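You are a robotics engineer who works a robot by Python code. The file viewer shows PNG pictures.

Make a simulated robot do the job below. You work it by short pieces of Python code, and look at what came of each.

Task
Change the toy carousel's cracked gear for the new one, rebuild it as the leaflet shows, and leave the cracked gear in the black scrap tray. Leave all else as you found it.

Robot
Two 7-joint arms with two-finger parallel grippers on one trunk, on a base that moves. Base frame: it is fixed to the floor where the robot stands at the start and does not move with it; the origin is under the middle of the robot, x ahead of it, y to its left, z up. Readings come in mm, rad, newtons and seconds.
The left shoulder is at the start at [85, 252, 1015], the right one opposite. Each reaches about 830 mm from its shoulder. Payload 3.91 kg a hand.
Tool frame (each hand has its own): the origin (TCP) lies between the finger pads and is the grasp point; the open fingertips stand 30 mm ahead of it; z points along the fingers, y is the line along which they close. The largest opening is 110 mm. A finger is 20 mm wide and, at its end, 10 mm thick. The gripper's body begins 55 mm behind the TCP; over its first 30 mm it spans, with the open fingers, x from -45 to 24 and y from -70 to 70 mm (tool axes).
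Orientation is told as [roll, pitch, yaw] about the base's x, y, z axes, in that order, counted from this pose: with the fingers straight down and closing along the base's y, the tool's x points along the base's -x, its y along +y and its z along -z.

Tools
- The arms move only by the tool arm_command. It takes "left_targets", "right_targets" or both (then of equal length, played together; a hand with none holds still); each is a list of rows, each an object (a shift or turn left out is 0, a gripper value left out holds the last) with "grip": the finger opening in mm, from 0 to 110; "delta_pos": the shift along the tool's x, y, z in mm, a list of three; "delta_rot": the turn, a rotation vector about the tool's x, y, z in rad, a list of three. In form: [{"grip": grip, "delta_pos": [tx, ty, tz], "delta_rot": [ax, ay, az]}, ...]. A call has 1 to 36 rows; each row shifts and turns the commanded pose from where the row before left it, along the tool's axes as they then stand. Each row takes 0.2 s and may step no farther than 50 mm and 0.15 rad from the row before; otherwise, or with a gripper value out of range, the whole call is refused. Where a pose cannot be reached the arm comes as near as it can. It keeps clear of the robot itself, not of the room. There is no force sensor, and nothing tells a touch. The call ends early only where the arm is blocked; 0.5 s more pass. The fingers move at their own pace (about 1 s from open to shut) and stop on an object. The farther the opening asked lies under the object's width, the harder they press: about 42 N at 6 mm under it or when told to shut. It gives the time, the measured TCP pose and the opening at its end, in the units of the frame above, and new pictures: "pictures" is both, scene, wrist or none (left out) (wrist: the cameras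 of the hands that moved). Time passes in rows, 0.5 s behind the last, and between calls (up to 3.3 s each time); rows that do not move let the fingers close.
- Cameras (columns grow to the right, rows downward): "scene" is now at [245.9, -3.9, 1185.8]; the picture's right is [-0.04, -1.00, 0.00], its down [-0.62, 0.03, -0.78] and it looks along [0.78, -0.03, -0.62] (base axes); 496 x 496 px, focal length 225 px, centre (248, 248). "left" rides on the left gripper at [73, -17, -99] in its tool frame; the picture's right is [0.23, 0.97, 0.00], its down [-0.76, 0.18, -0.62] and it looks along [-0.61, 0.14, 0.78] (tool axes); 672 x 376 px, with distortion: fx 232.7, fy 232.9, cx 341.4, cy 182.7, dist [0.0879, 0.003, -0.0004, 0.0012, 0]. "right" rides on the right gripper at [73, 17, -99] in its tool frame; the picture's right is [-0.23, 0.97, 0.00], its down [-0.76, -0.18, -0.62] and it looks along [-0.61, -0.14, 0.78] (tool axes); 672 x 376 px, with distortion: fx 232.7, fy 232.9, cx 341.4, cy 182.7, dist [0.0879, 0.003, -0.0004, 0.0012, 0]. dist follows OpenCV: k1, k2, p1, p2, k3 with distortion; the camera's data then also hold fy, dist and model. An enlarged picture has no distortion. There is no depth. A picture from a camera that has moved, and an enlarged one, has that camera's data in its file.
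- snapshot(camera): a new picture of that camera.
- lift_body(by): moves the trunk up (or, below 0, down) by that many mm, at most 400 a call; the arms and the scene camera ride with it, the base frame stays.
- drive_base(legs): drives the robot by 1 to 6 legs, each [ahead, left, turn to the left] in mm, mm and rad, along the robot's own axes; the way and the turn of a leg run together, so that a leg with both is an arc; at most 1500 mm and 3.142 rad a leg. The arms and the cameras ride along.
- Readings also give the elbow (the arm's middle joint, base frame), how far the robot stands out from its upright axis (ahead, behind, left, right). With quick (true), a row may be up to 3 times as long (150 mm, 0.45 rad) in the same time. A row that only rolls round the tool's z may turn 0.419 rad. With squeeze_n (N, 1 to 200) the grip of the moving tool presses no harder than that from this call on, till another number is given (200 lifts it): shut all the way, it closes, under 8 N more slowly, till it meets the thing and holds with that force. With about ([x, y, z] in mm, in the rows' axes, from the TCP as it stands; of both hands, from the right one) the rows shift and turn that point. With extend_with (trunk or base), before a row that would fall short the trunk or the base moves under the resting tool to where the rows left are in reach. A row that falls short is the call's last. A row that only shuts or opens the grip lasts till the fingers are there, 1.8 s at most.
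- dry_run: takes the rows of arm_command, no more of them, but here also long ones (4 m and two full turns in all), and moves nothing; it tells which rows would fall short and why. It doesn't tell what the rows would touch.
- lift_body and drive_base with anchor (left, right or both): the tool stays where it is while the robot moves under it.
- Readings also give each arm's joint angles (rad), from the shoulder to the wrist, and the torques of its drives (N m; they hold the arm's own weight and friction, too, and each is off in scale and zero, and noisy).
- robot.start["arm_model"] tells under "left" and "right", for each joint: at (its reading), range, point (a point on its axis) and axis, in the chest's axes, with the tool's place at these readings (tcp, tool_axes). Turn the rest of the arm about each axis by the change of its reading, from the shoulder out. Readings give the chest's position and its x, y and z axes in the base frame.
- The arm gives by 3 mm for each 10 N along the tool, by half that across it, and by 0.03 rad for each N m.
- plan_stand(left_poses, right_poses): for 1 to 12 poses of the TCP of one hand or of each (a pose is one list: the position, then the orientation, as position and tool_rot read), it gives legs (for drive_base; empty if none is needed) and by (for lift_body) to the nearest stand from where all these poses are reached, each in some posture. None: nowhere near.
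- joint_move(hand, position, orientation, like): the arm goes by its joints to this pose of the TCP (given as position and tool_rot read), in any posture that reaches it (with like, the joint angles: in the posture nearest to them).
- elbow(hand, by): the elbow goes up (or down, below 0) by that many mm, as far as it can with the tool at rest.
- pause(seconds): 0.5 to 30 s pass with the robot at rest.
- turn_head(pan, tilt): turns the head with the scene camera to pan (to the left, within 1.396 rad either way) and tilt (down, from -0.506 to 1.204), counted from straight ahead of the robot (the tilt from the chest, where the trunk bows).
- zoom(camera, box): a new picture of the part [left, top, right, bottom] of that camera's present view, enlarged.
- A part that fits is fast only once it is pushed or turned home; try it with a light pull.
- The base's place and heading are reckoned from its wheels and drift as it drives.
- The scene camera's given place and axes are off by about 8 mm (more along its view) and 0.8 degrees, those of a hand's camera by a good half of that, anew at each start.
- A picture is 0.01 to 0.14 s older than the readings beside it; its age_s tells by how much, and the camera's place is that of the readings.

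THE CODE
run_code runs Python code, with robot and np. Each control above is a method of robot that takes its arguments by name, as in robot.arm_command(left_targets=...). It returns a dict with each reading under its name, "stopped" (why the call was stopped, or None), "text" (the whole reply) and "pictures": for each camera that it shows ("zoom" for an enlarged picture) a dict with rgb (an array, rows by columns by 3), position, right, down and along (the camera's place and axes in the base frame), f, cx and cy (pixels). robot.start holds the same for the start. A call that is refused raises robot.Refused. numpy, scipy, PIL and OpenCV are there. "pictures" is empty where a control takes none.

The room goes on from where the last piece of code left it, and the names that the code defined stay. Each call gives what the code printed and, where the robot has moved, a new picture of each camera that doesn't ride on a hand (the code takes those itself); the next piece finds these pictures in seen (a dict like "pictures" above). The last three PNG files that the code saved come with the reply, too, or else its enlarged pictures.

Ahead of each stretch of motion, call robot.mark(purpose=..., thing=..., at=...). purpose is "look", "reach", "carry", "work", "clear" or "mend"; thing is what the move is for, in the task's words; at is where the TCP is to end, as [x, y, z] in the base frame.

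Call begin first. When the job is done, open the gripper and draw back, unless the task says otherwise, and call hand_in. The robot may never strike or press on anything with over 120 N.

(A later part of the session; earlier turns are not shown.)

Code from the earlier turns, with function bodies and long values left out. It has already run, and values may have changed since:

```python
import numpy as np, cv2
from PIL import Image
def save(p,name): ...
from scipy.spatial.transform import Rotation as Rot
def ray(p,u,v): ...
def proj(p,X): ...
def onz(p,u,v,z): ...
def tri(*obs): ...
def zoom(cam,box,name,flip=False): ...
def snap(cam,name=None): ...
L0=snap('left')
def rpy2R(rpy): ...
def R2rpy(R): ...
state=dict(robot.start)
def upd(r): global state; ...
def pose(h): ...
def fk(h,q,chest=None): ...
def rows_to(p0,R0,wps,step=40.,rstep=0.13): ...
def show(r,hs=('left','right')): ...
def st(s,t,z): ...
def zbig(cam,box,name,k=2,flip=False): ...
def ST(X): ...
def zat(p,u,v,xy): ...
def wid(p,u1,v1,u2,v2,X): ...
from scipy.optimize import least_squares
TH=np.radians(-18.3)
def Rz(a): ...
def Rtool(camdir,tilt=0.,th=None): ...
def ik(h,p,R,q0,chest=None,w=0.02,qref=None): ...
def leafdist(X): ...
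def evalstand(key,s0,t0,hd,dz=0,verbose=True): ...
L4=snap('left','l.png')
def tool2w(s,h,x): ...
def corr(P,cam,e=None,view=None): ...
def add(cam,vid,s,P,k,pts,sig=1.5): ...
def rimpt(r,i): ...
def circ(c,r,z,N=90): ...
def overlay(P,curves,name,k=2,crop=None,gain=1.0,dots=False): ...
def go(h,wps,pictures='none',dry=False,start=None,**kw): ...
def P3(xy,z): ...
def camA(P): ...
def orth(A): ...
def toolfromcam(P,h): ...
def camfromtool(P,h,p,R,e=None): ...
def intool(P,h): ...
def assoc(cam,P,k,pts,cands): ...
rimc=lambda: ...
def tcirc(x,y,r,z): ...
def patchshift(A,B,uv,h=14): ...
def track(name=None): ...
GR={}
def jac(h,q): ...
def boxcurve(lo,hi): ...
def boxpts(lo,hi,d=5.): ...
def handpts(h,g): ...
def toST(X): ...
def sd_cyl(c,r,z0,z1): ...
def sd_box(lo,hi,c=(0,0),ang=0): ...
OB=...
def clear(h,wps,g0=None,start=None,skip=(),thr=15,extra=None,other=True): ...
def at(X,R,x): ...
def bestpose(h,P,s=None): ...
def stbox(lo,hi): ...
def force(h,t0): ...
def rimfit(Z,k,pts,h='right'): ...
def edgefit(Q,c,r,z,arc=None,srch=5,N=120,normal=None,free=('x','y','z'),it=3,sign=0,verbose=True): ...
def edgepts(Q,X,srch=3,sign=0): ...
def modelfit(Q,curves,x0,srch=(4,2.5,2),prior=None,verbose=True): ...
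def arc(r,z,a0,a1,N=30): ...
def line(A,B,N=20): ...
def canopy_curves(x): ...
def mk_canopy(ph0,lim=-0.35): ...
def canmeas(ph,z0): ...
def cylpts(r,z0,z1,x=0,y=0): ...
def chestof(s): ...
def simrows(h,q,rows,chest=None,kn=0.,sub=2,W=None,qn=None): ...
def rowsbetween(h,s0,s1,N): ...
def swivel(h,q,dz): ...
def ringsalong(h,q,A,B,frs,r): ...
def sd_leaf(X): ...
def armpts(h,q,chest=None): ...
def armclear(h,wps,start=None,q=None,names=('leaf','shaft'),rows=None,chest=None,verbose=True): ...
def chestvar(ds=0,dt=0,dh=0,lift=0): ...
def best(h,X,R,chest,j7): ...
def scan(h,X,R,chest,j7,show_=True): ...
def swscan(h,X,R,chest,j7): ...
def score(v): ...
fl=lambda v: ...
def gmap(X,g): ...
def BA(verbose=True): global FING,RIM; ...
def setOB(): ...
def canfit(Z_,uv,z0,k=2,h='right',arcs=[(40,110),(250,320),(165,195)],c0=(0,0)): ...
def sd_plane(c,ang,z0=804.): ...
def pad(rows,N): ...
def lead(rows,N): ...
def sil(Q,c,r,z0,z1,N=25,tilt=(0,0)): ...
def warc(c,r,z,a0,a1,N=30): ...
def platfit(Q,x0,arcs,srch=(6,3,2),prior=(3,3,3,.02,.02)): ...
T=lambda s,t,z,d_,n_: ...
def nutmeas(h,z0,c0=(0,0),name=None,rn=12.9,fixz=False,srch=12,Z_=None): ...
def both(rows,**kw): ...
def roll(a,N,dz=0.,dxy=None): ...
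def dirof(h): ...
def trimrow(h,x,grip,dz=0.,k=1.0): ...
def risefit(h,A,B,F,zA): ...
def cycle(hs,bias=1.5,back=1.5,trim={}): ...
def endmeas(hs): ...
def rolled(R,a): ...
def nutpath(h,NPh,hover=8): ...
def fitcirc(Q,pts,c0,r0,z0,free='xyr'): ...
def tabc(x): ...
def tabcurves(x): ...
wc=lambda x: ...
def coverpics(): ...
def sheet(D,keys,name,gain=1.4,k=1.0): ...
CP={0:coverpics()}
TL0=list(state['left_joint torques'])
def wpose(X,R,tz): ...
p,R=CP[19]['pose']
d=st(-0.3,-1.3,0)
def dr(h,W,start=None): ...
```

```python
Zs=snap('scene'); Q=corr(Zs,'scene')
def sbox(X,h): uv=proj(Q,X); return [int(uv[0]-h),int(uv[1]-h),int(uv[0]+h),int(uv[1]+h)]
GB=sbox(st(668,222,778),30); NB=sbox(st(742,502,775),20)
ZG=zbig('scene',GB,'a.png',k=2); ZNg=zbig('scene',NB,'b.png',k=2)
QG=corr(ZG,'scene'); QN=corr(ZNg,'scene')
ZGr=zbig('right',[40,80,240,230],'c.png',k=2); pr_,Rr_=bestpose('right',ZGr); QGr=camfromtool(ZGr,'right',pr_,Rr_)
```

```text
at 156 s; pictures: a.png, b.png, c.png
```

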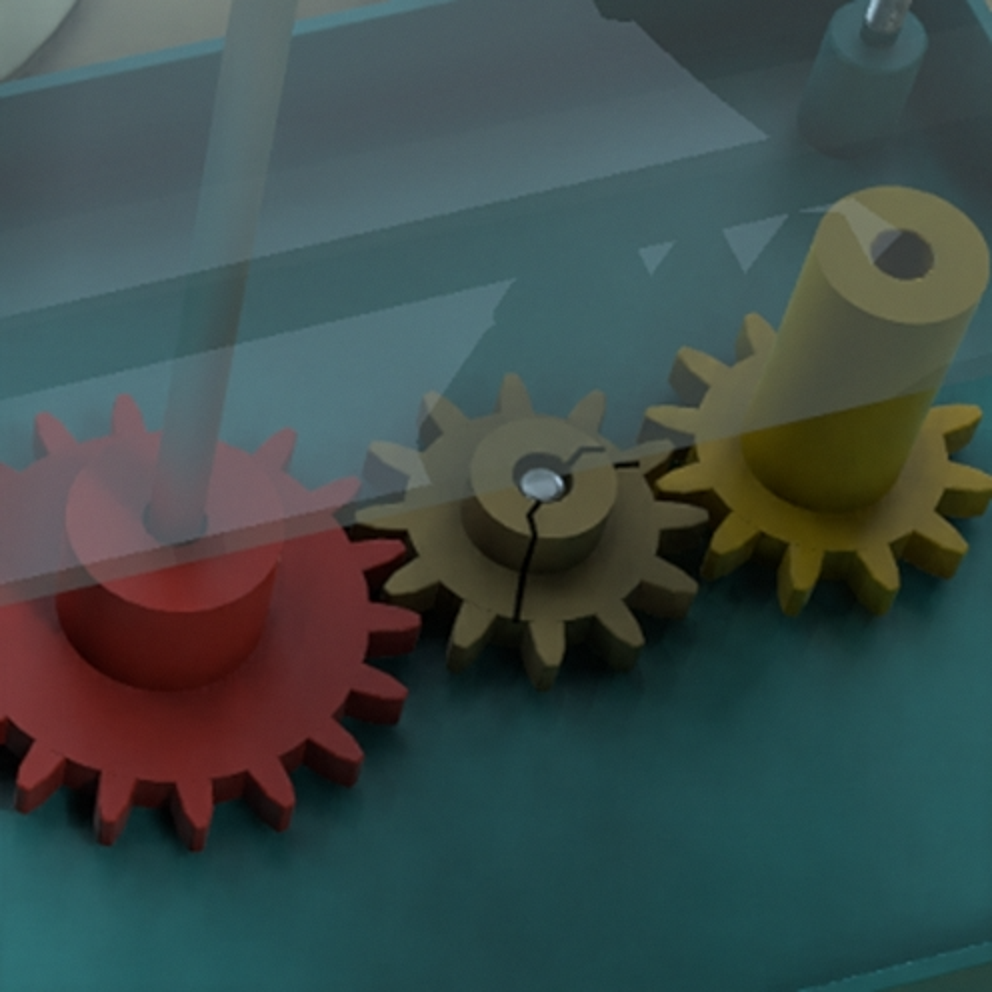

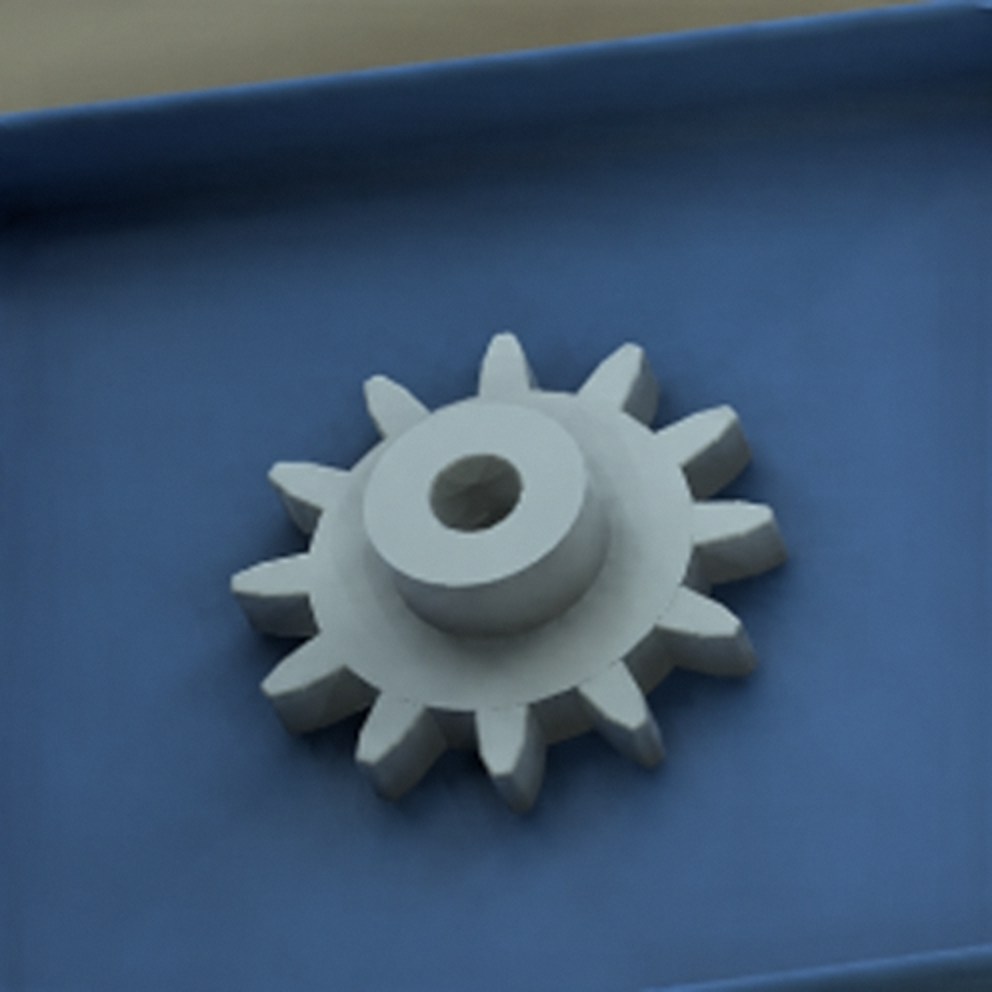

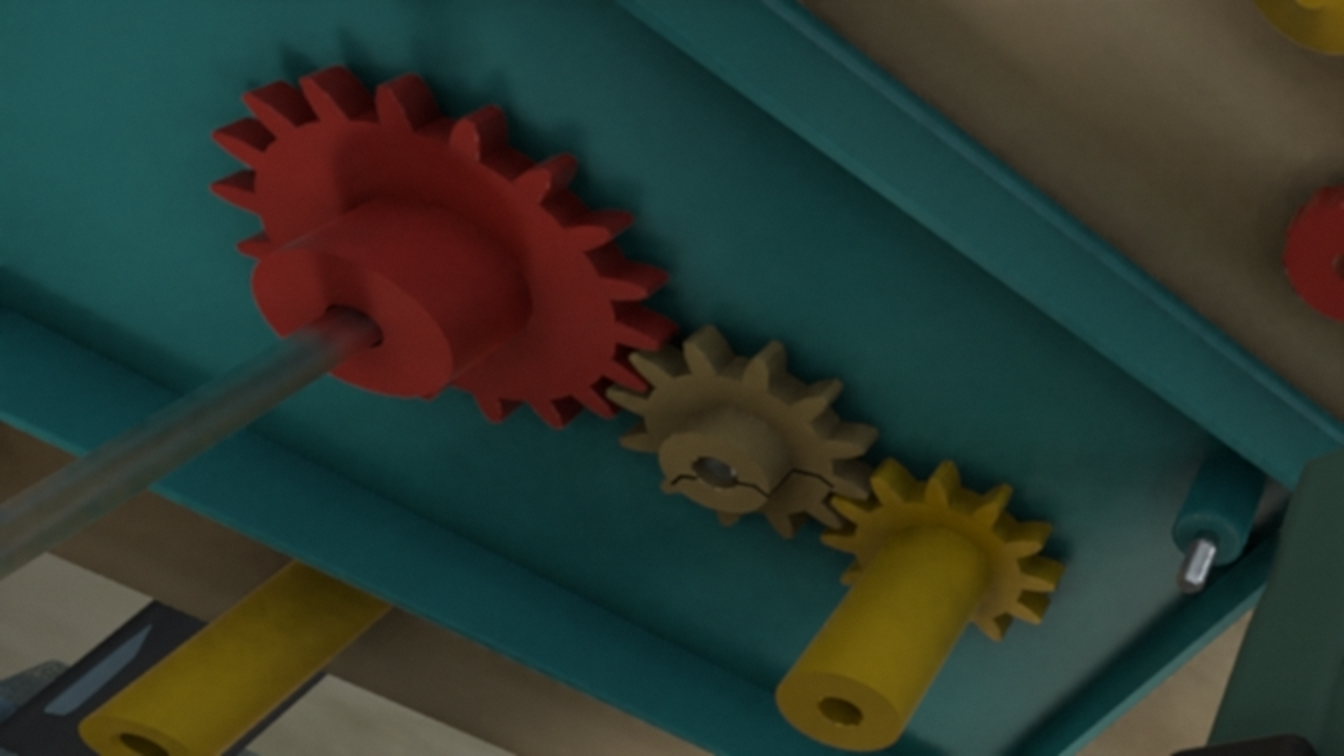

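```python
def tipfit(Q,hub,zh,tips,N=12):
    c=onz(Q,hub[0],hub[1],zh); tips=np.array(tips,float)
    def f(x):
        Y=np.array([onz(Q,u,v,x[0]) for u,v in tips])[:,:2]-c[:2]; a=np.arctan2(Y[:,1],Y[:,0])-TH; da=(a-x[2]+np.pi/N)%(2*np.pi/N)-np.pi/N
        return np.r_[np.hypot(*Y.T)-x[1],da*x[1]]
    best=min((least_squares(f,[zh-10,27,ph]) for ph in np.radians([0,10,20])),key=lambda s:s.cost)
    print('centre',ST(c),'face z',best.x[0].round(2),'rtip',best.x[1].round(2),'phase',(np.degrees(best.x[2])%(360/N)).round(2),'rms',np.sqrt(np.mean(best.fun**2)).round(2)); return c,best.x
cn,xn=tipfit(QN,np.array([475,492])/2,781,np.array([(504,334),(633,345),(728,409),(772,511),(740,628),(646,722),(501,775),(366,762),(266,693),(232,586),(274,466),(373,379)])/2)
_,xb=tipfit(QN,np.array([475,492])/2,781,np.array([(749,451),(788,550),(755,668),(660,762),(520,812),(388,800),(293,735)])/2)
co,xo=tipfit(QG,np.array([542,478])/2,785.4,np.array([(511,374),(600,391),(667,443),(710,516),(697,588),(641,647),(549,667),(456,646),(384,592),(357,516),(372,443),(428,394)])/2)
x=modelfit(QN,lambda x:[arc(x[2],781,0,355,60)+[x[0],x[1],0],arc(x[3],781,0,355,40)+[x[0],x[1],0]],[cn[0],cn[1],11,4.5])
x=modelfit(QG,lambda x:[arc(x[2],785.4,0,355,60)+[x[0],x[1],0],arc(x[3],785.4,-40,100,40)+[x[0],x[1],0]],[co[0],co[1],11,4.5]); print(ST(P3(x,785.4)))
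print(fitcirc(QG,np.array([(524,482),(541,470),(559,482),(541,495)])/2,x[:2],2.5,783,'zr'))
print('tri',[ (ST(t_[0]),t_[1]) for t_ in [tri((QG,542/2,478/2),(QGr,714/2,472/2)),tri((QG,902/2,254/2),(QGr,839/2,712/2))]])
```

```text
centre [740.1 504.2 781. ] face z 770.57 rtip 27.03 phase 22.86 rms 0.22
centre [740.1 504.2 781. ] face z 762.85 rtip 26.96 phase 23.09 rms 0.22
centre [667.6 217.2 785.4] face z 775.15 rtip 27.17 phase 13.76 rms 0.31
fit [860.804 246.365  10.969   4.627] +- [0.012 0.011 0.01  0.014] n 96 med 0.16
fit [701.973  -3.646  11.022   4.715] +- [0.019 0.019 0.015 0.023] n 87 med 0.11
[667.6 217.  785.4]
(array([701.973,  -3.646, 784.101,   2.491]), np.float64(0.178))
tri [(array([666.9, 217.6, 786.6]), [0.1, 0.1]), (array([665.8, 169.5, 825. ]), [0.2, 0.2])]
at 156 s; pictures: none, as the robot has not moved
```

```python
for k_ in('tab','base'): OB.pop(k_,None)
TY=-0.019  # toy yaw in the desk frame
OB['wallF']=sd_box([-96,-135,758],[-92,135,789],(668,249),np.degrees(TY)); OB['wallB']=sd_box([92,-135,758],[96,135,789],(668,249),np.degrees(TY))
OB['wallL']=sd_box([-96,131,758],[96,135,789],(668,249),np.degrees(TY)); OB['wallR']=sd_box([-96,-135,758],[96,-131,789],(668,249),np.degrees(TY))
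OB['redgear']=sd_cyl((668.1,277.1),39,765,776); OB['yelgear']=sd_cyl((666,169.2),27,765,776); OB['knob']=sd_cyl((666,169.2),12.5,776,825); OB['redhub']=sd_cyl((668.1,277.1),15,776,800)
GC=np.array([667.3,217.3]); RG=Rtool(255,14); PGG=wpose(st(*GC,783),RG,26.8); print(ST(PGG))
pl,Rl=CP[160]['pose']; GR['cover']['top']=(pl.copy(),Rl.copy())
WL=[dict(p=pl+st(0,25,2),n=1),dict(p=pl+st(0,440,2),n=10),dict(p=pl+st(0,465,2),n=1)]
p,R=pose('right')
WR=[dict(p=st(860,136,895),R=Rtool(35,0),n=3),dict(p=st(790,148,890),R=Rtool(-21,4),n=7),dict(p=st(705,182,880),R=Rtool(-77,10),n=7),dict(p=PGG+st(6,-3,55),R=Rtool(-101,13.5),n=3),dict(p=PGG+[0,0,22],R=RG,grip=34,n=2)]
clear('right',WR+[dict(p=PGG,n=1)],skip=('table',),thr=25,other=False); qR=armclear('right',WR,names=('leaf','shaft')); qL=armclear('left',WL,start=(pl,Rl),names=('red',))
rows={'left':rows_to(pl,Rl,WL)[0],'right':rows_to(p,R,WR)[0]}
for h in rows: print(len(rows[h]),max(np.linalg.norm(r_['delta_pos']) for r_ in rows[h]),max(np.linalg.norm(r_['delta_rot']) for r_ in rows[h]))
print(robot.dry_run(left_targets=pad(rows['left'],22),right_targets=rows['right'])['text'])
# cover against the right hand, row by row
pp,RR=p.copy(),R.copy(); dt=0; out=[]
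for i,row in enumerate(rows['right']):
    pp=pp+RR@row['delta_pos']; RR=RR@Rot.from_rotvec(row['delta_rot']).as_matrix()
    if i>0 and i-1<len(rows['left']): dt+=ST(Rl@rows['left'][i-1]['delta_pos'])[1]
    out.append(round(sd_box([567,115+dt,944],[768,391+dt,970])(toST(np.vstack(list(handpts('right',38).values()))@RR.T+pp)).min()))
print(out)
```

```text
[665.6 211.  809. ]
23 rows; close: {('finger', 'redgear'): (10.6, 22), ('finger', 'yelgear'): (11.4, 22), ('finger', 'knob'): (13.8, 22)}
arm clear {'leaf': (42, 11), 'shaft': (90, 21), 'left': (65, 19)} min joint margins [0.77 0.79 0.62 0.57 1.3  0.55 0.23] end q [ 2.14  0.88 -1.94  1.94 -1.56  1.02  2.77] elb [ 465.  -58. 1114.]
arm clear {'red': (199, 7), 'right': (112, 0)} min joint margins [0.92 0.22 1.2  0.18 1.05 0.48 2.63] end q [ 1.86  1.21 -1.12  2.33  1.81 -1.52 -0.38] elb [ 468.  991. 1093.]
12 41.500000000000036 0.0
22 16.83745824048274 0.14108172258857535
every row is in reach
[24, 22, 33, 56, 85, 117, 151, 184, 220, 256, 292, 329, 350, 349, 348, 349, 351, 351, 346, 331, 329, 329]
at 156 s; pictures: scene
```

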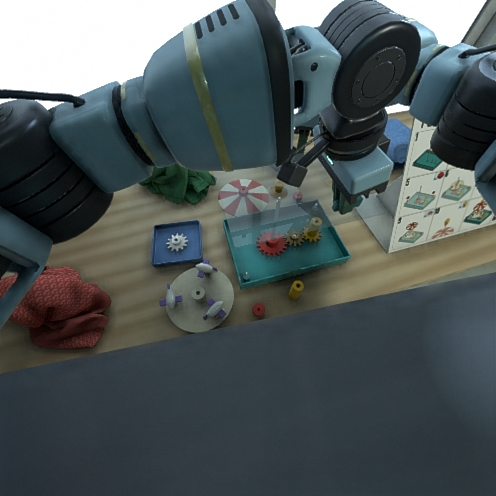

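```python
E=st(468,1043,1093); print(E.round(), st(210,460,0).round())
ims=[]
for nm in('S0','S1','S2','S3','S4','S9'):
    P_=globals()[nm]
    if isinstance(P_,dict) and 'rgb' in P_:
        uv=proj(P_,E); im=P_['rgb'].copy(); dep=(E-np.array(P_['position']))@np.array(P_['along']); print(nm,uv.round(),round(dep),ST(np.array(P_['position'])),np.round(P_['along'],2))
        if dep>0: cv2.circle(im,tuple(int(a) for a in np.clip(uv,-2000,2000)),6,(255,0,255),2)
        ims.append(im)
Image.fromarray(np.vstack([np.hstack(ims[:3]),np.hstack(ims[3:6])])).save('a.png')
ims=[]
for nm in('L0','L1','L4','L7'):
    P_=globals()[nm]; print(nm,ST(np.array(P_['position'])),np.round(P_['along'],2)); ims.append(P_['rgb'])
Image.fromarray(np.vstack([np.hstack(ims[:2]),np.hstack(ims[2:])])).save('b.png')
```

```text
[ 772.  843. 1093.] [344. 371.   0.]
S0 [-195.  129.] 441 [ 234.7   73.5 1185.8] [ 0.78 -0.03 -0.62]
S1 [-196.  129.] 440 [ 235.1   73.5 1184.3] [ 0.78 -0.03 -0.62]
S2 [6636. -632.] -37 [ 236.4   16.6 1191.2] [ 0.66 -0.5  -0.57]
S3 [-375.   85.] 345 [ 191.9   48.  1255.8] [ 0.51 -0.1  -0.85]
S4 [-657.  304.] 166 [ 404.3  377.8 1255.7] [ 0.49 -0.17 -0.85]
S9 [-1497.   771.] 79 [ 402.9  426.1 1256. ] [ 0.43 -0.3  -0.85]
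L0 [ 308.8  278.8 1032.1] [ 0.61  0.14 -0.78]
L1 [ 308.8  278.8 1032.2] [ 0.61  0.14 -0.78]
L4 [ 552.7  589.  1131.1] [ 0.62  0.06 -0.78]
L7 [652.8 496.5 894.2] [-0.16 -0.94 -0.29]
at 156 s; pictures: a.png, b.png
```

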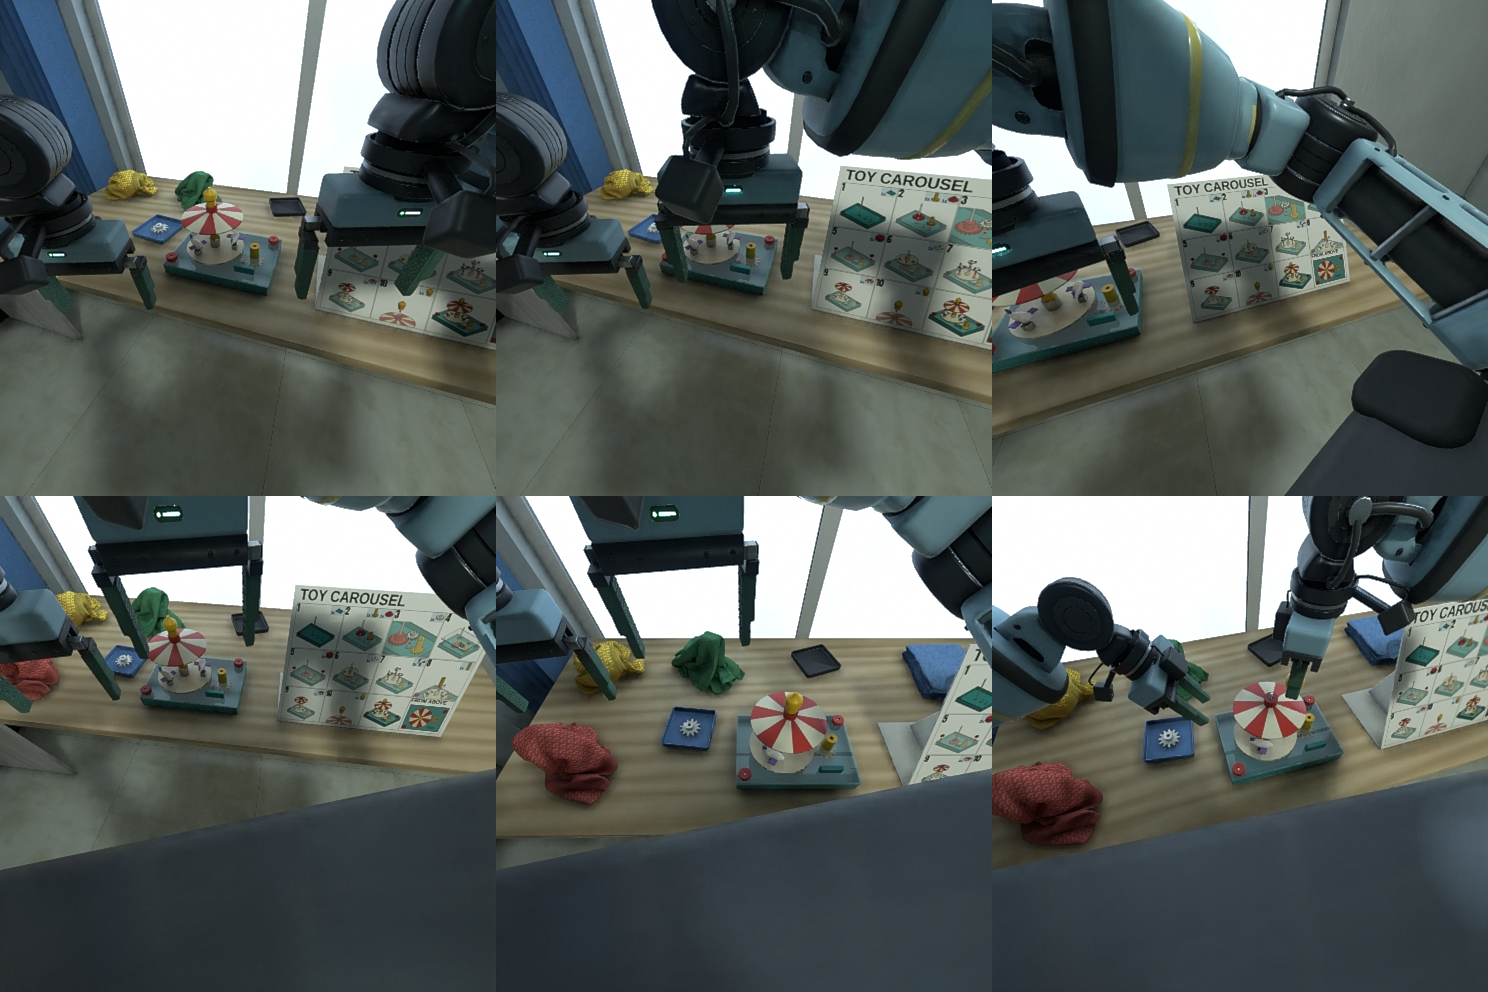

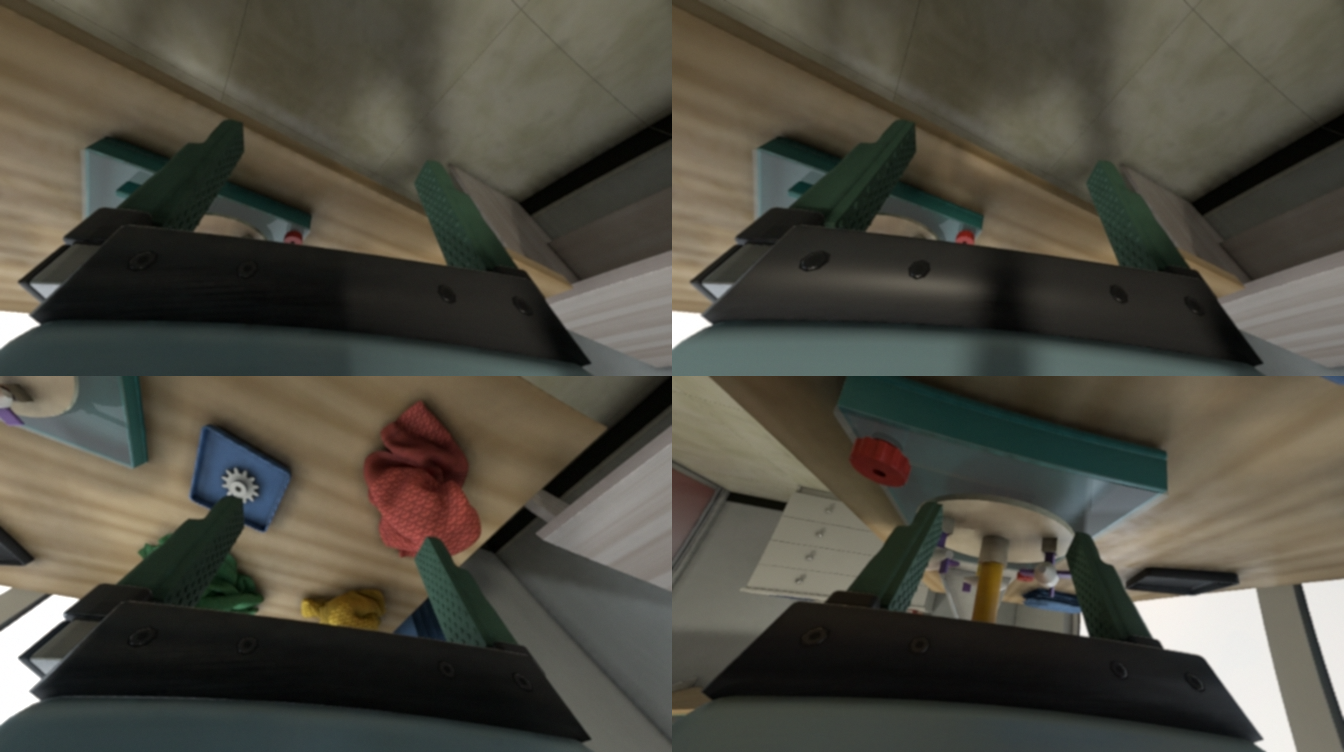

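```python
def unproj_pic(P_,name,k=2,gain=1.5): Image.fromarray(np.clip(cv2.resize(P_['rgb'],None,fx=k,fy=k,interpolation=cv2.INTER_CUBIC).astype(float)*gain,0,255).astype(np.uint8)).save(name)
unproj_pic(L0,'a.png'); unproj_pic(L4,'b.png')
for nm,P_,pts in(('L0',L0,[(520,203),(600,157),(670,117)]),('L4',L4,[(560,462-376),(620,415-376),(490,530-376)])):
    print(nm,[ST(onz(P_,u,v,0)) for u,v in pts])
print(ST(onz(L4,606,428-376,760)))
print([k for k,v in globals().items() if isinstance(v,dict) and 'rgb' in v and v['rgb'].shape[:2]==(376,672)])
for k in [k for k,v in globals().items() if isinstance(v,dict) and 'rgb' in v]:
    P_=globals()[k]; uv=proj(P_,E); dep=(E-np.array(P_['position']))@np.array(P_['along'])
    if dep>0 and 0<uv[0]<P_['rgb'].shape[1] and 0<uv[1]<P_['rgb'].shape[0]: print(k,uv.round(),round(dep))
```

```text
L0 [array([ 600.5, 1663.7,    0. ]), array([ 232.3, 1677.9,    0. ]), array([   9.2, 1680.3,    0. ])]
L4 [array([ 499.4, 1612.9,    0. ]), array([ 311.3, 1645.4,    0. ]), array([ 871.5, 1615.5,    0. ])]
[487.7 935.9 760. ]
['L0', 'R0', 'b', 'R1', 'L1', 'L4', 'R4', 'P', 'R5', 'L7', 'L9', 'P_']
at 156 s; pictures: a.png, b.png
```

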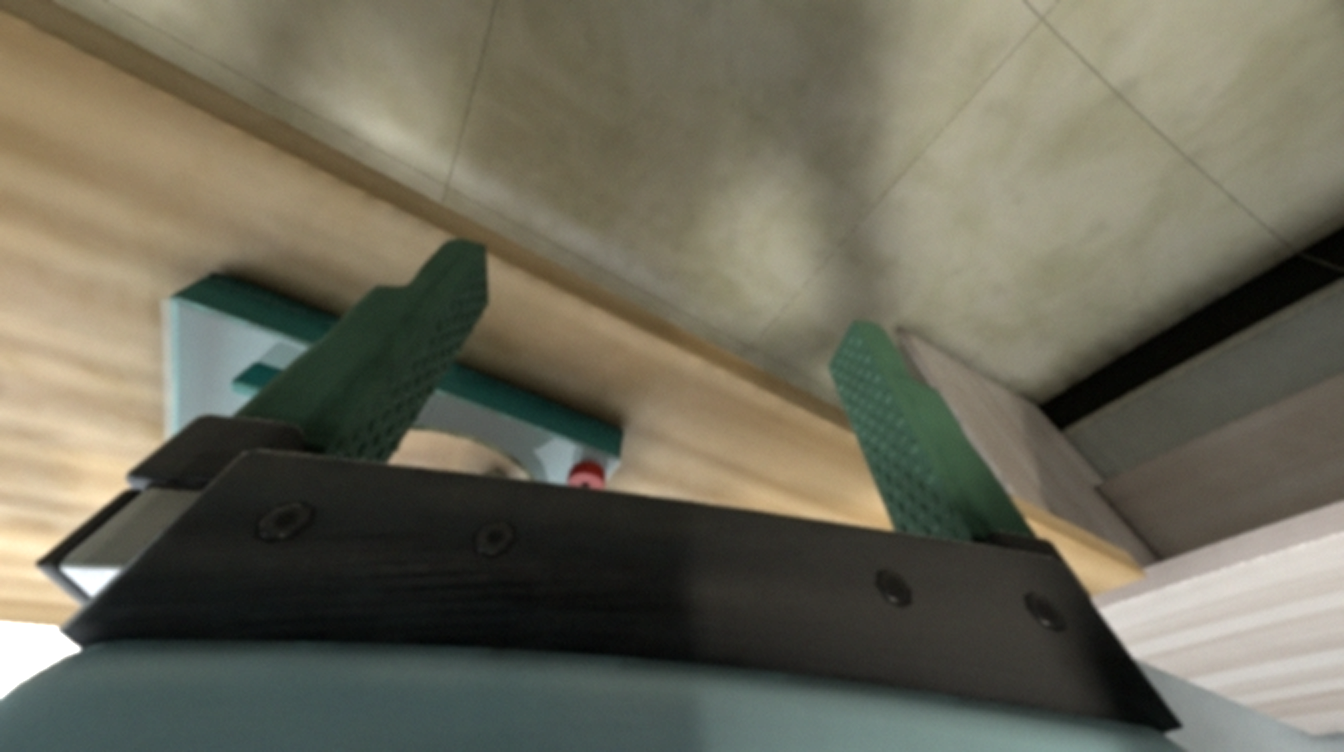

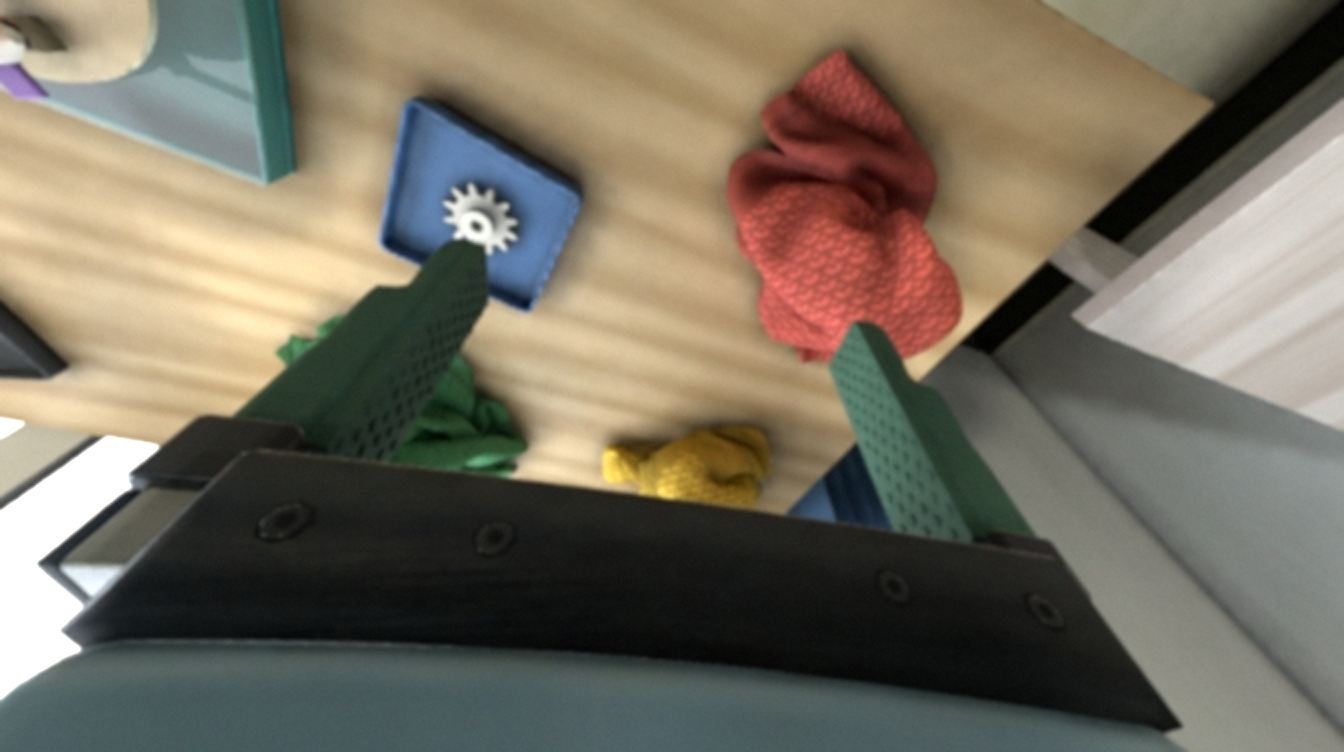

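```python
robot.mark(purpose='reach',thing='cracked gear',at=fl(PGG))
r=both(rows); show(r)
Zr=zbig('right',[0,0,672,376],'r.png',k=2); p,R=bestpose('right',Zr); print(ST(p),(p-WR[-1]['p']).round(1),Rot.from_matrix(R@RG.T).as_rotvec().round(4))
GBOX=[240,40,450,190]
Zg1=robot.zoom(camera='right',box=GBOX)['pictures']['zoom']; Qg=camfromtool(Zg1,'right',p,R); c_=st(*GC,0)
def teeth(c,z,ph,N=12,r=27): return np.array([[c[0]+r*np.cos(TH+np.radians(ph+k*360/N)),c[1]+r*np.sin(TH+np.radians(ph+k*360/N)),z] for k in range(N)])
overlay(Qg,[circ(c_,11,786),circ(c_,4.6,786),np.repeat(teeth(c_,776,13.8),2,0)],'g.png',dots=True,gain=1.4)
HOV1=dict(pic=Zg1,full=Zr,pose=(p,R))
```

```text
left [778.  442.2 983.6] [-0.004 -0.316 -1.91 ] grip 11.6 q [ 1.87  1.22 -1.12  2.34  1.81 -1.51 -0.37] elb [ 757.  794. 1091.]
right [699.   -7.3 830.2] [-0.001 -0.244  0.987] grip 33.6 q [ 2.16  0.87 -1.97  1.94 -1.56  1.01  2.78] elb [ 428. -200. 1117.]
[664.7 212.7 829.8] [-0.4  1.9 -1.2] [-0.001 -0.001 -0.003]
at 161 s; pictures: scene, r.png, g.png
```

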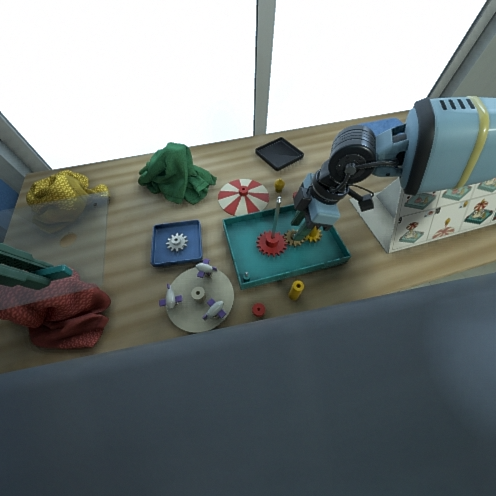

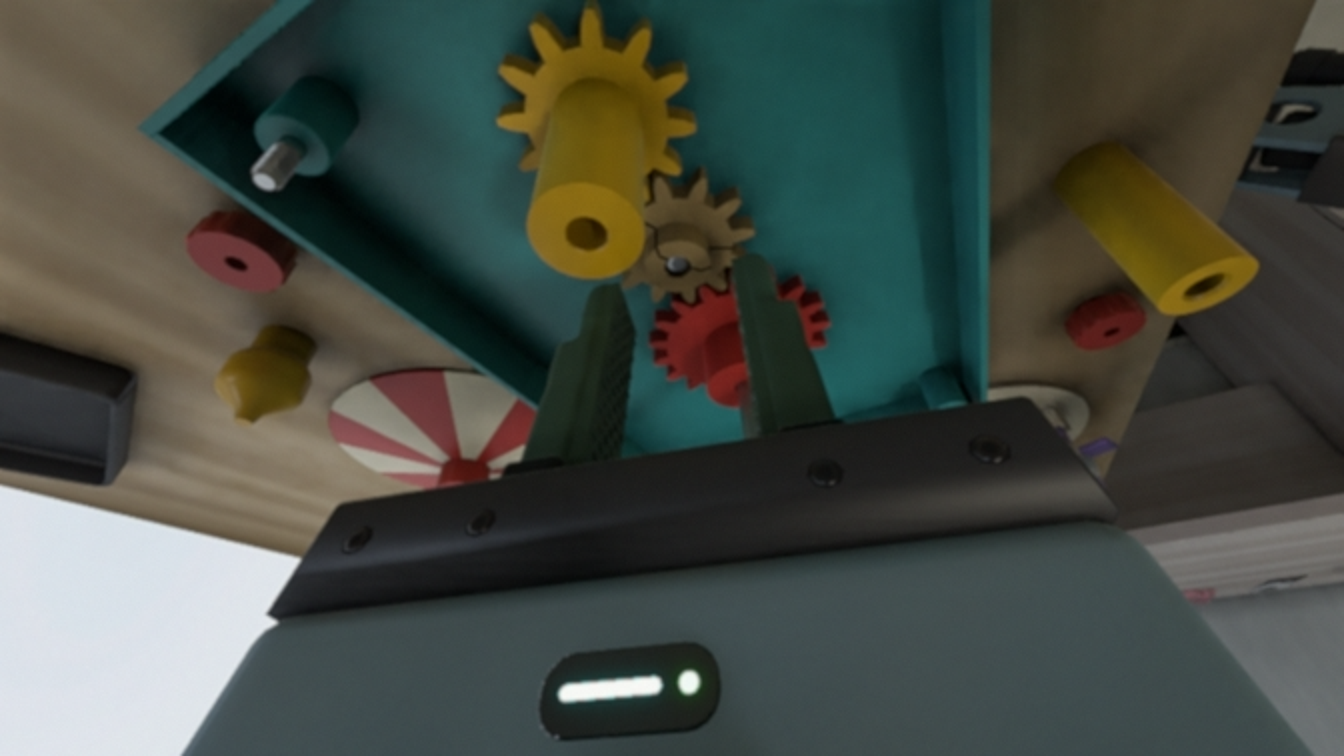

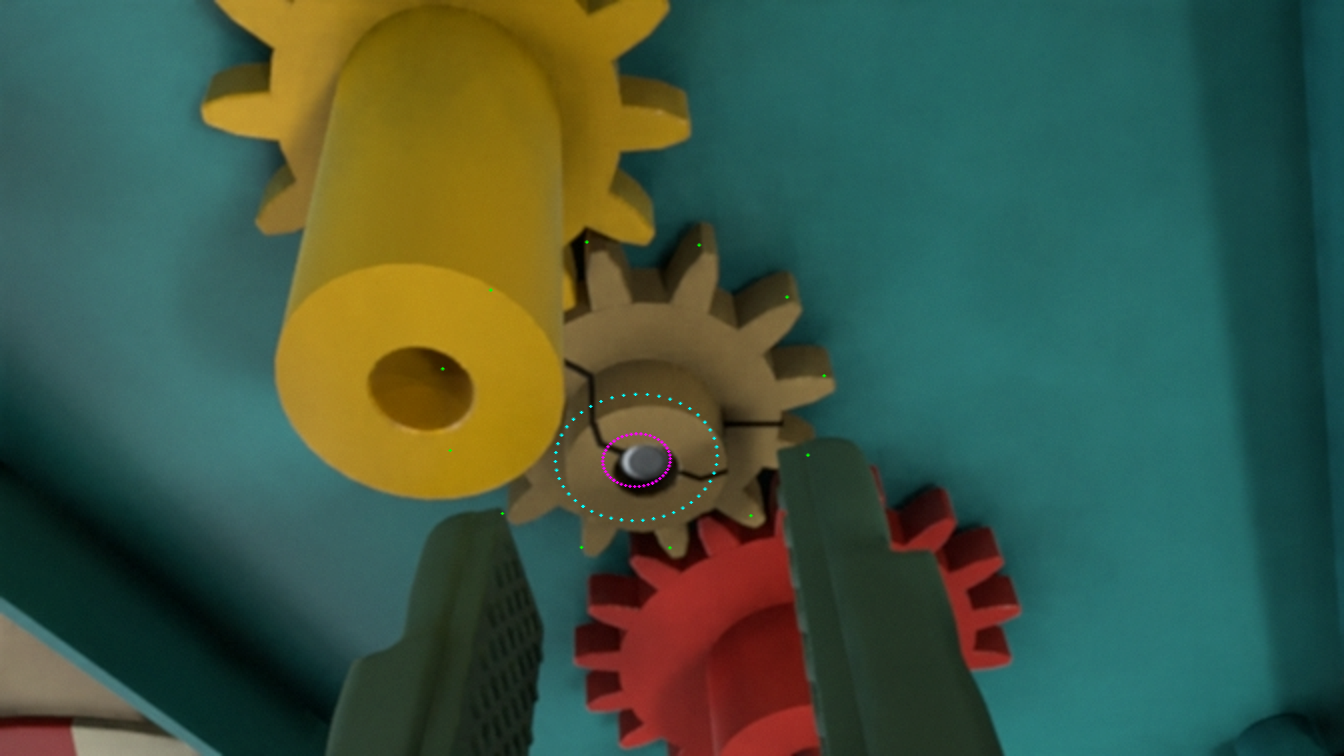

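```python
PROF=np.array([(19.3,2.5),(21,2.5),(22.5,2.35),(24,2.05),(25.3,1.55),(26.5,1.05)])
def gearcurves(ks=range(12),hub=(0,355),bore=(0,355),root=True):
    """in the gear's frame: origin hub top, z up, tooth 0 along x"""
    C_=[]
    if hub: C_.append(arc(11,0,hub[0],hub[1],60))
    if bore: C_.append(arc(4.62,0,bore[0],bore[1],30))
    for k in ks:
        A_=Rz(np.radians(30*k))
        for sg in(1,-1): C_.append(np.c_[PROF[1:,0],sg*PROF[1:,1],np.full(5,-10.)]@A_.T)
        if root: C_.append(arc(19,-10,30*k+10.5,30*k+19.5,4))
    return C_
def gearpose(x): return np.array(x[:3]),Rot.from_rotvec([x[4],x[5],0]).as_matrix()@Rz(TH+np.radians(x[3]))
def gearfit(Q,x0,C_,prior=(3,3,2,3,1e-4,1e-4),srch=(4,2.5,2),name=None,gain=1.4):
    cv_=lambda x:[c@gearpose(x)[1].T+gearpose(x)[0] for c in C_]
    x=modelfit(Q,cv_,x0,srch=srch,prior=prior,verbose=False)
    E_=[edgepts(Q,c,2) for c in cv_(x)]; res=np.concatenate([np.sum((proj(Q,c)-e)*nn,1)[ok] for c,(e,nn,ok) in zip(cv_(x),E_)])
    print('gear',ST(x[:3]*100)/100,'phase',round(x[3],2),'tilt',x[4:].round(3),'n',len(res),'med',np.median(np.abs(res)).round(2))
    if name: overlay(Q,[np.repeat(np.vstack(cv_(x)),2,0)],name,dots=True,gain=gain)
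    return x
c0=onz(Qg,646/2,469/2,786); print(ST(c0))
KS=[0,1,2,4,5,6,7,8]   # teeth directions 13.8+30k
xg=gearfit(Qg,[*c0,13.8,0,0],gearcurves([1,2,5,6,7,8]),name='g.png')
xn_=gearfit(QN,[*cn,22.9,0,0],gearcurves(),prior=(3,3,.01,3,1e-4,1e-4),name='n.png',gain=1)
print(fitcirc(Qg,np.array([(276,365),(300,295),(360,268),(420,264),(500,287),(553,345),(565,390),(545,450),(490,490),(420,498),(340,468),(290,415)])/2,st(666,169,0),12.5,825,'xyz'))
```

```text
[666.9 219.2 786. ]
gear [666.109 217.611 788.495] phase 13.82 tilt [-0. -0.] n 151 med 0.33
gear [739.86 504.13 781.  ] phase 22.4 tilt [-0.  0.] n 214 med 0.35
(array([685.31 , -46.893, 825.238,  12.5  ]), np.float64(0.171))
at 161 s; pictures: g.png, n.png
```

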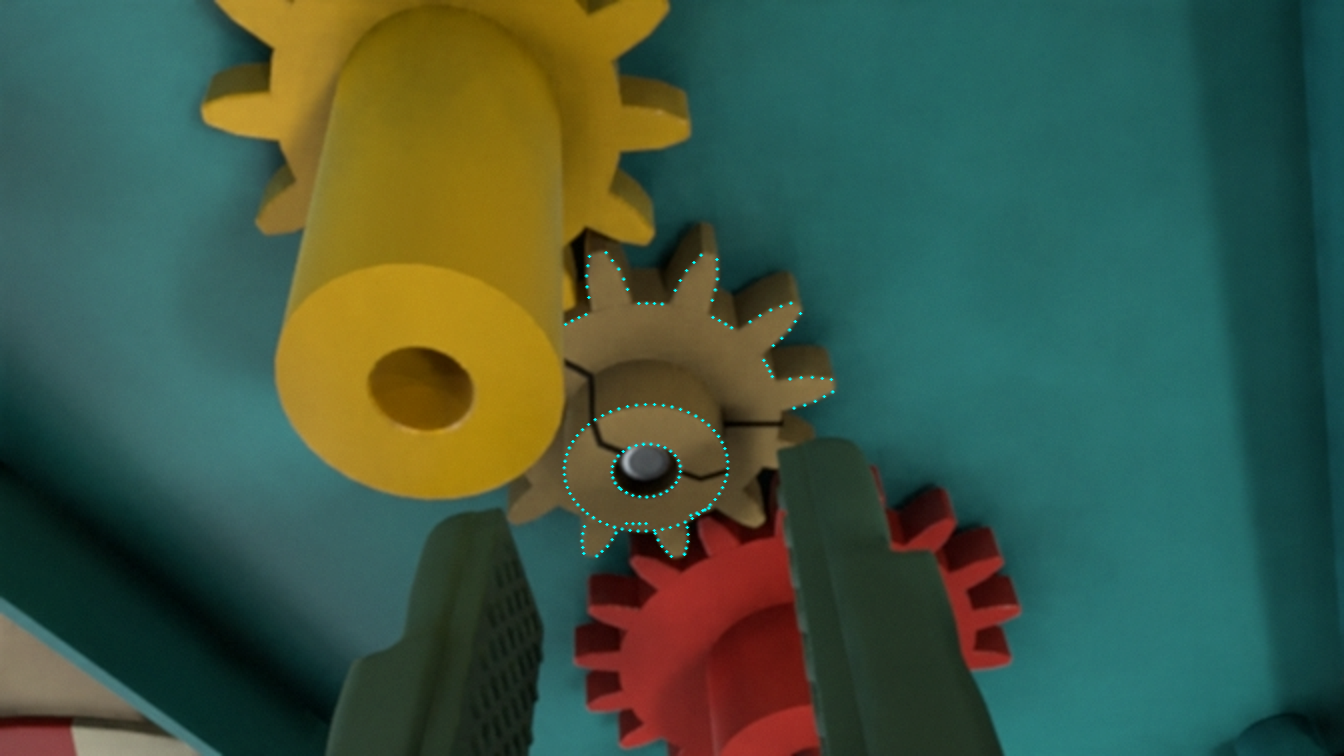

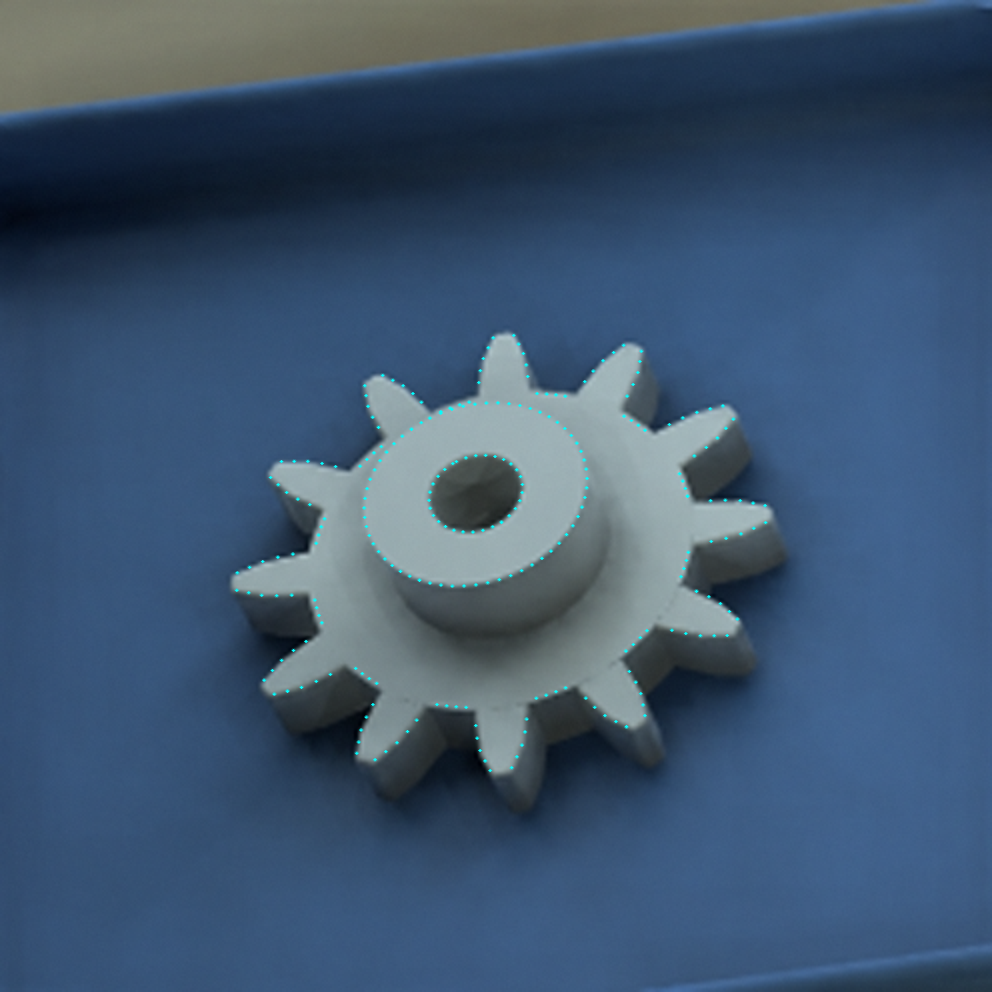

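```python
def gearcurves(ks=range(12),hub=(0,355),bore=(0,355),root=True):
    C_=[]
    if hub: C_.append(arc(11,0,hub[0],hub[1],60))
    if bore: C_.append(arc(4.62,0,bore[0],bore[1],30))
    for k in ks:
        A_=Rz(np.radians(30*k))
        for sg in(1,-1): C_.append(np.c_[PROF[1:,0],sg*PROF[1:,1],np.full(5,-10.)]@A_.T)
        if root: C_.append(arc(19.3,-10,30*k+10.5,30*k+19.5,4))
    return C_
xg=gearfit(Qg,[*c0,13.8,0,0],gearcurves([1,2,5,6,7,8])); xn_=gearfit(QN,[*cn,22.9,0,0],gearcurves(),prior=(3,3,.01,3,1e-4,1e-4))
HOV1['gear']=xg
hubtop=onz(Qg,*proj(Qg,xg[:3]),787.2); PGG=wpose(hubtop-[0,0,3],RG,26.8); print(ST(hubtop),ST(PGG))
robot.mark(purpose='reach',thing='cracked gear',at=fl(PGG))
go('right',[dict(p=PGG+[0,0,7],R=RG,n=1),dict(p=PGG,grip=32,n=1)],start=(p,R))
Zg2=robot.zoom(camera='right',box=GBOX)['pictures']['zoom']; p,R=bestpose('right',Zg2); Qg2=camfromtool(Zg2,'right',p,R)
xg2=gearfit(Qg2,[*hubtop,13.8,0,0],gearcurves([1,2,6,7,8]),name='g.png',srch=(6,4,2.5,2)); print('in tool',(R.T@(xg2[:3]-[0,0,3]-p)).round(2))
```

```text
gear [666.409 218.302 787.712] phase 13.88 tilt [-0. -0.] n 152 med 0.33
gear [739.867 504.145 781.001] phase 22.39 tilt [-0.  0.] n 253 med 0.34
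[666.6 218.7 787.2] [664.9 212.4 810.2]
2 rows; t 161.6 err [ 1.1 -0.  -0.3] rot [-0.     0.     0.004]
right [699.1  -7.1 809.9] [ 0.    -0.244  0.994] grip 31.7 q [ 2.13  0.85 -2.    1.92 -1.58  0.96  2.77] elb [ 430. -200. 1110.]
   elbow st [ 470.6  -54.7 1110.4] leaf 264 chest [388.6, 349.5, 1120.0]
gear [666.537 218.68  787.454] phase 13.92 tilt [-0. -0.] n 132 med 0.3
in tool [ 0.59  0.75 26.32]
at 162 s; pictures: scene, g.png
```

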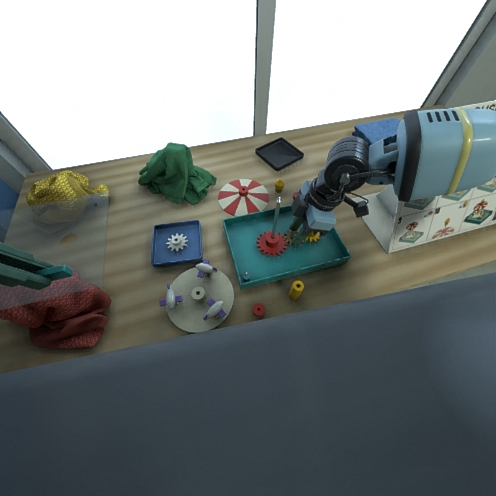

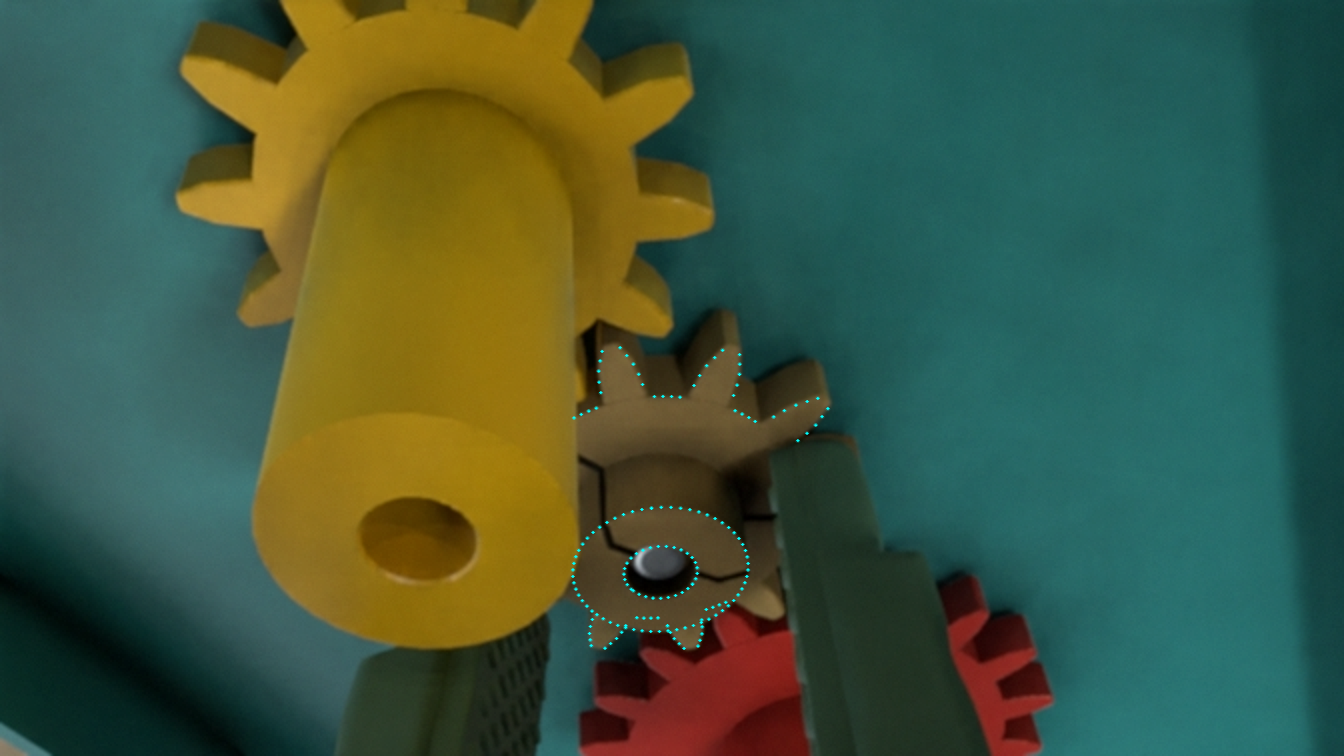

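```python
SEAT=dict(pic=Zg2,pose=(p.copy(),R.copy()),gear=xg2,full=robot.zoom(camera='right',box=[0,0,672,376])['pictures']['zoom'])
robot.mark(purpose='reach',thing='cracked gear',at=fl(p))
r=both({'right':[dict(delta_pos=[0,0.6,0]),dict(grip=0)]}); show(r,('right',))
Zg3=robot.zoom(camera='right',box=GBOX)['pictures']['zoom']; p,R=bestpose('right',Zg3); Qg3=camfromtool(Zg3,'right',p,R)
xg3=gearfit(Qg3,xg2,gearcurves([1,2,6,7,8]),name='g.png',srch=(6,4,2.5,2)); print('in tool',(R.T@(xg3[:3]-[0,0,3]-p)).round(2))
SEAT2=dict(pic=Zg3,pose=(p.copy(),R.copy()),gear=xg3)
assert 18<state['right_grip_width']<25
robot.mark(purpose='carry',thing='cracked gear',at=fl(p+[0,0,64]))
go('right',[dict(p=p+[0,0,4],n=1),dict(p=p+[0,0,22],n=2),dict(p=p+[0,0,64],n=2)],start=(p,R))
Zg4=zbig('right',[220,0,470,190],'h.png',k=2); pu,Ru=bestpose('right',Zg4); UP1=dict(pic=Zg4,pose=(pu,Ru))
track()
```

```text
right [698.6  -7.2 808.9] [-0.002 -0.244  0.994] grip 20.5 q [ 2.13  0.85 -2.    1.92 -1.58  0.96  2.77] elb [ 430. -200. 1110.]
gear [666.465 218.319 786.425] phase 14.09 tilt [-0. -0.] n 120 med 0.35
in tool [ 0.82 -0.04 26.48]
5 rows; t 163.9 err [-2.1 -0.8  1.9] rot [0.002 0.001 0.001]
right [696.1  -7.4 875.2] [-0.001 -0.245  0.995] grip 20.5 q [ 2.24  0.9  -1.93  1.98 -1.48  1.09  2.77] elb [ 418. -203. 1136.]
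   elbow st [ 460.2  -61.8 1136.4] leaf 286 chest [388.7, 349.5, 1120.0]
wFL [-0.48 -0.01] 0.7 | wFR [0.39 0.34] 0.96 | wBL [0.   0.28] 0.91 | blueFL [0.2  0.24] 0.99 | blueFR [ 5.21 -1.28] 0.79 | foot [-2.18 -1.44] 0.77 |
at 164 s; pictures: scene, g.png, h.png, trk.png
```

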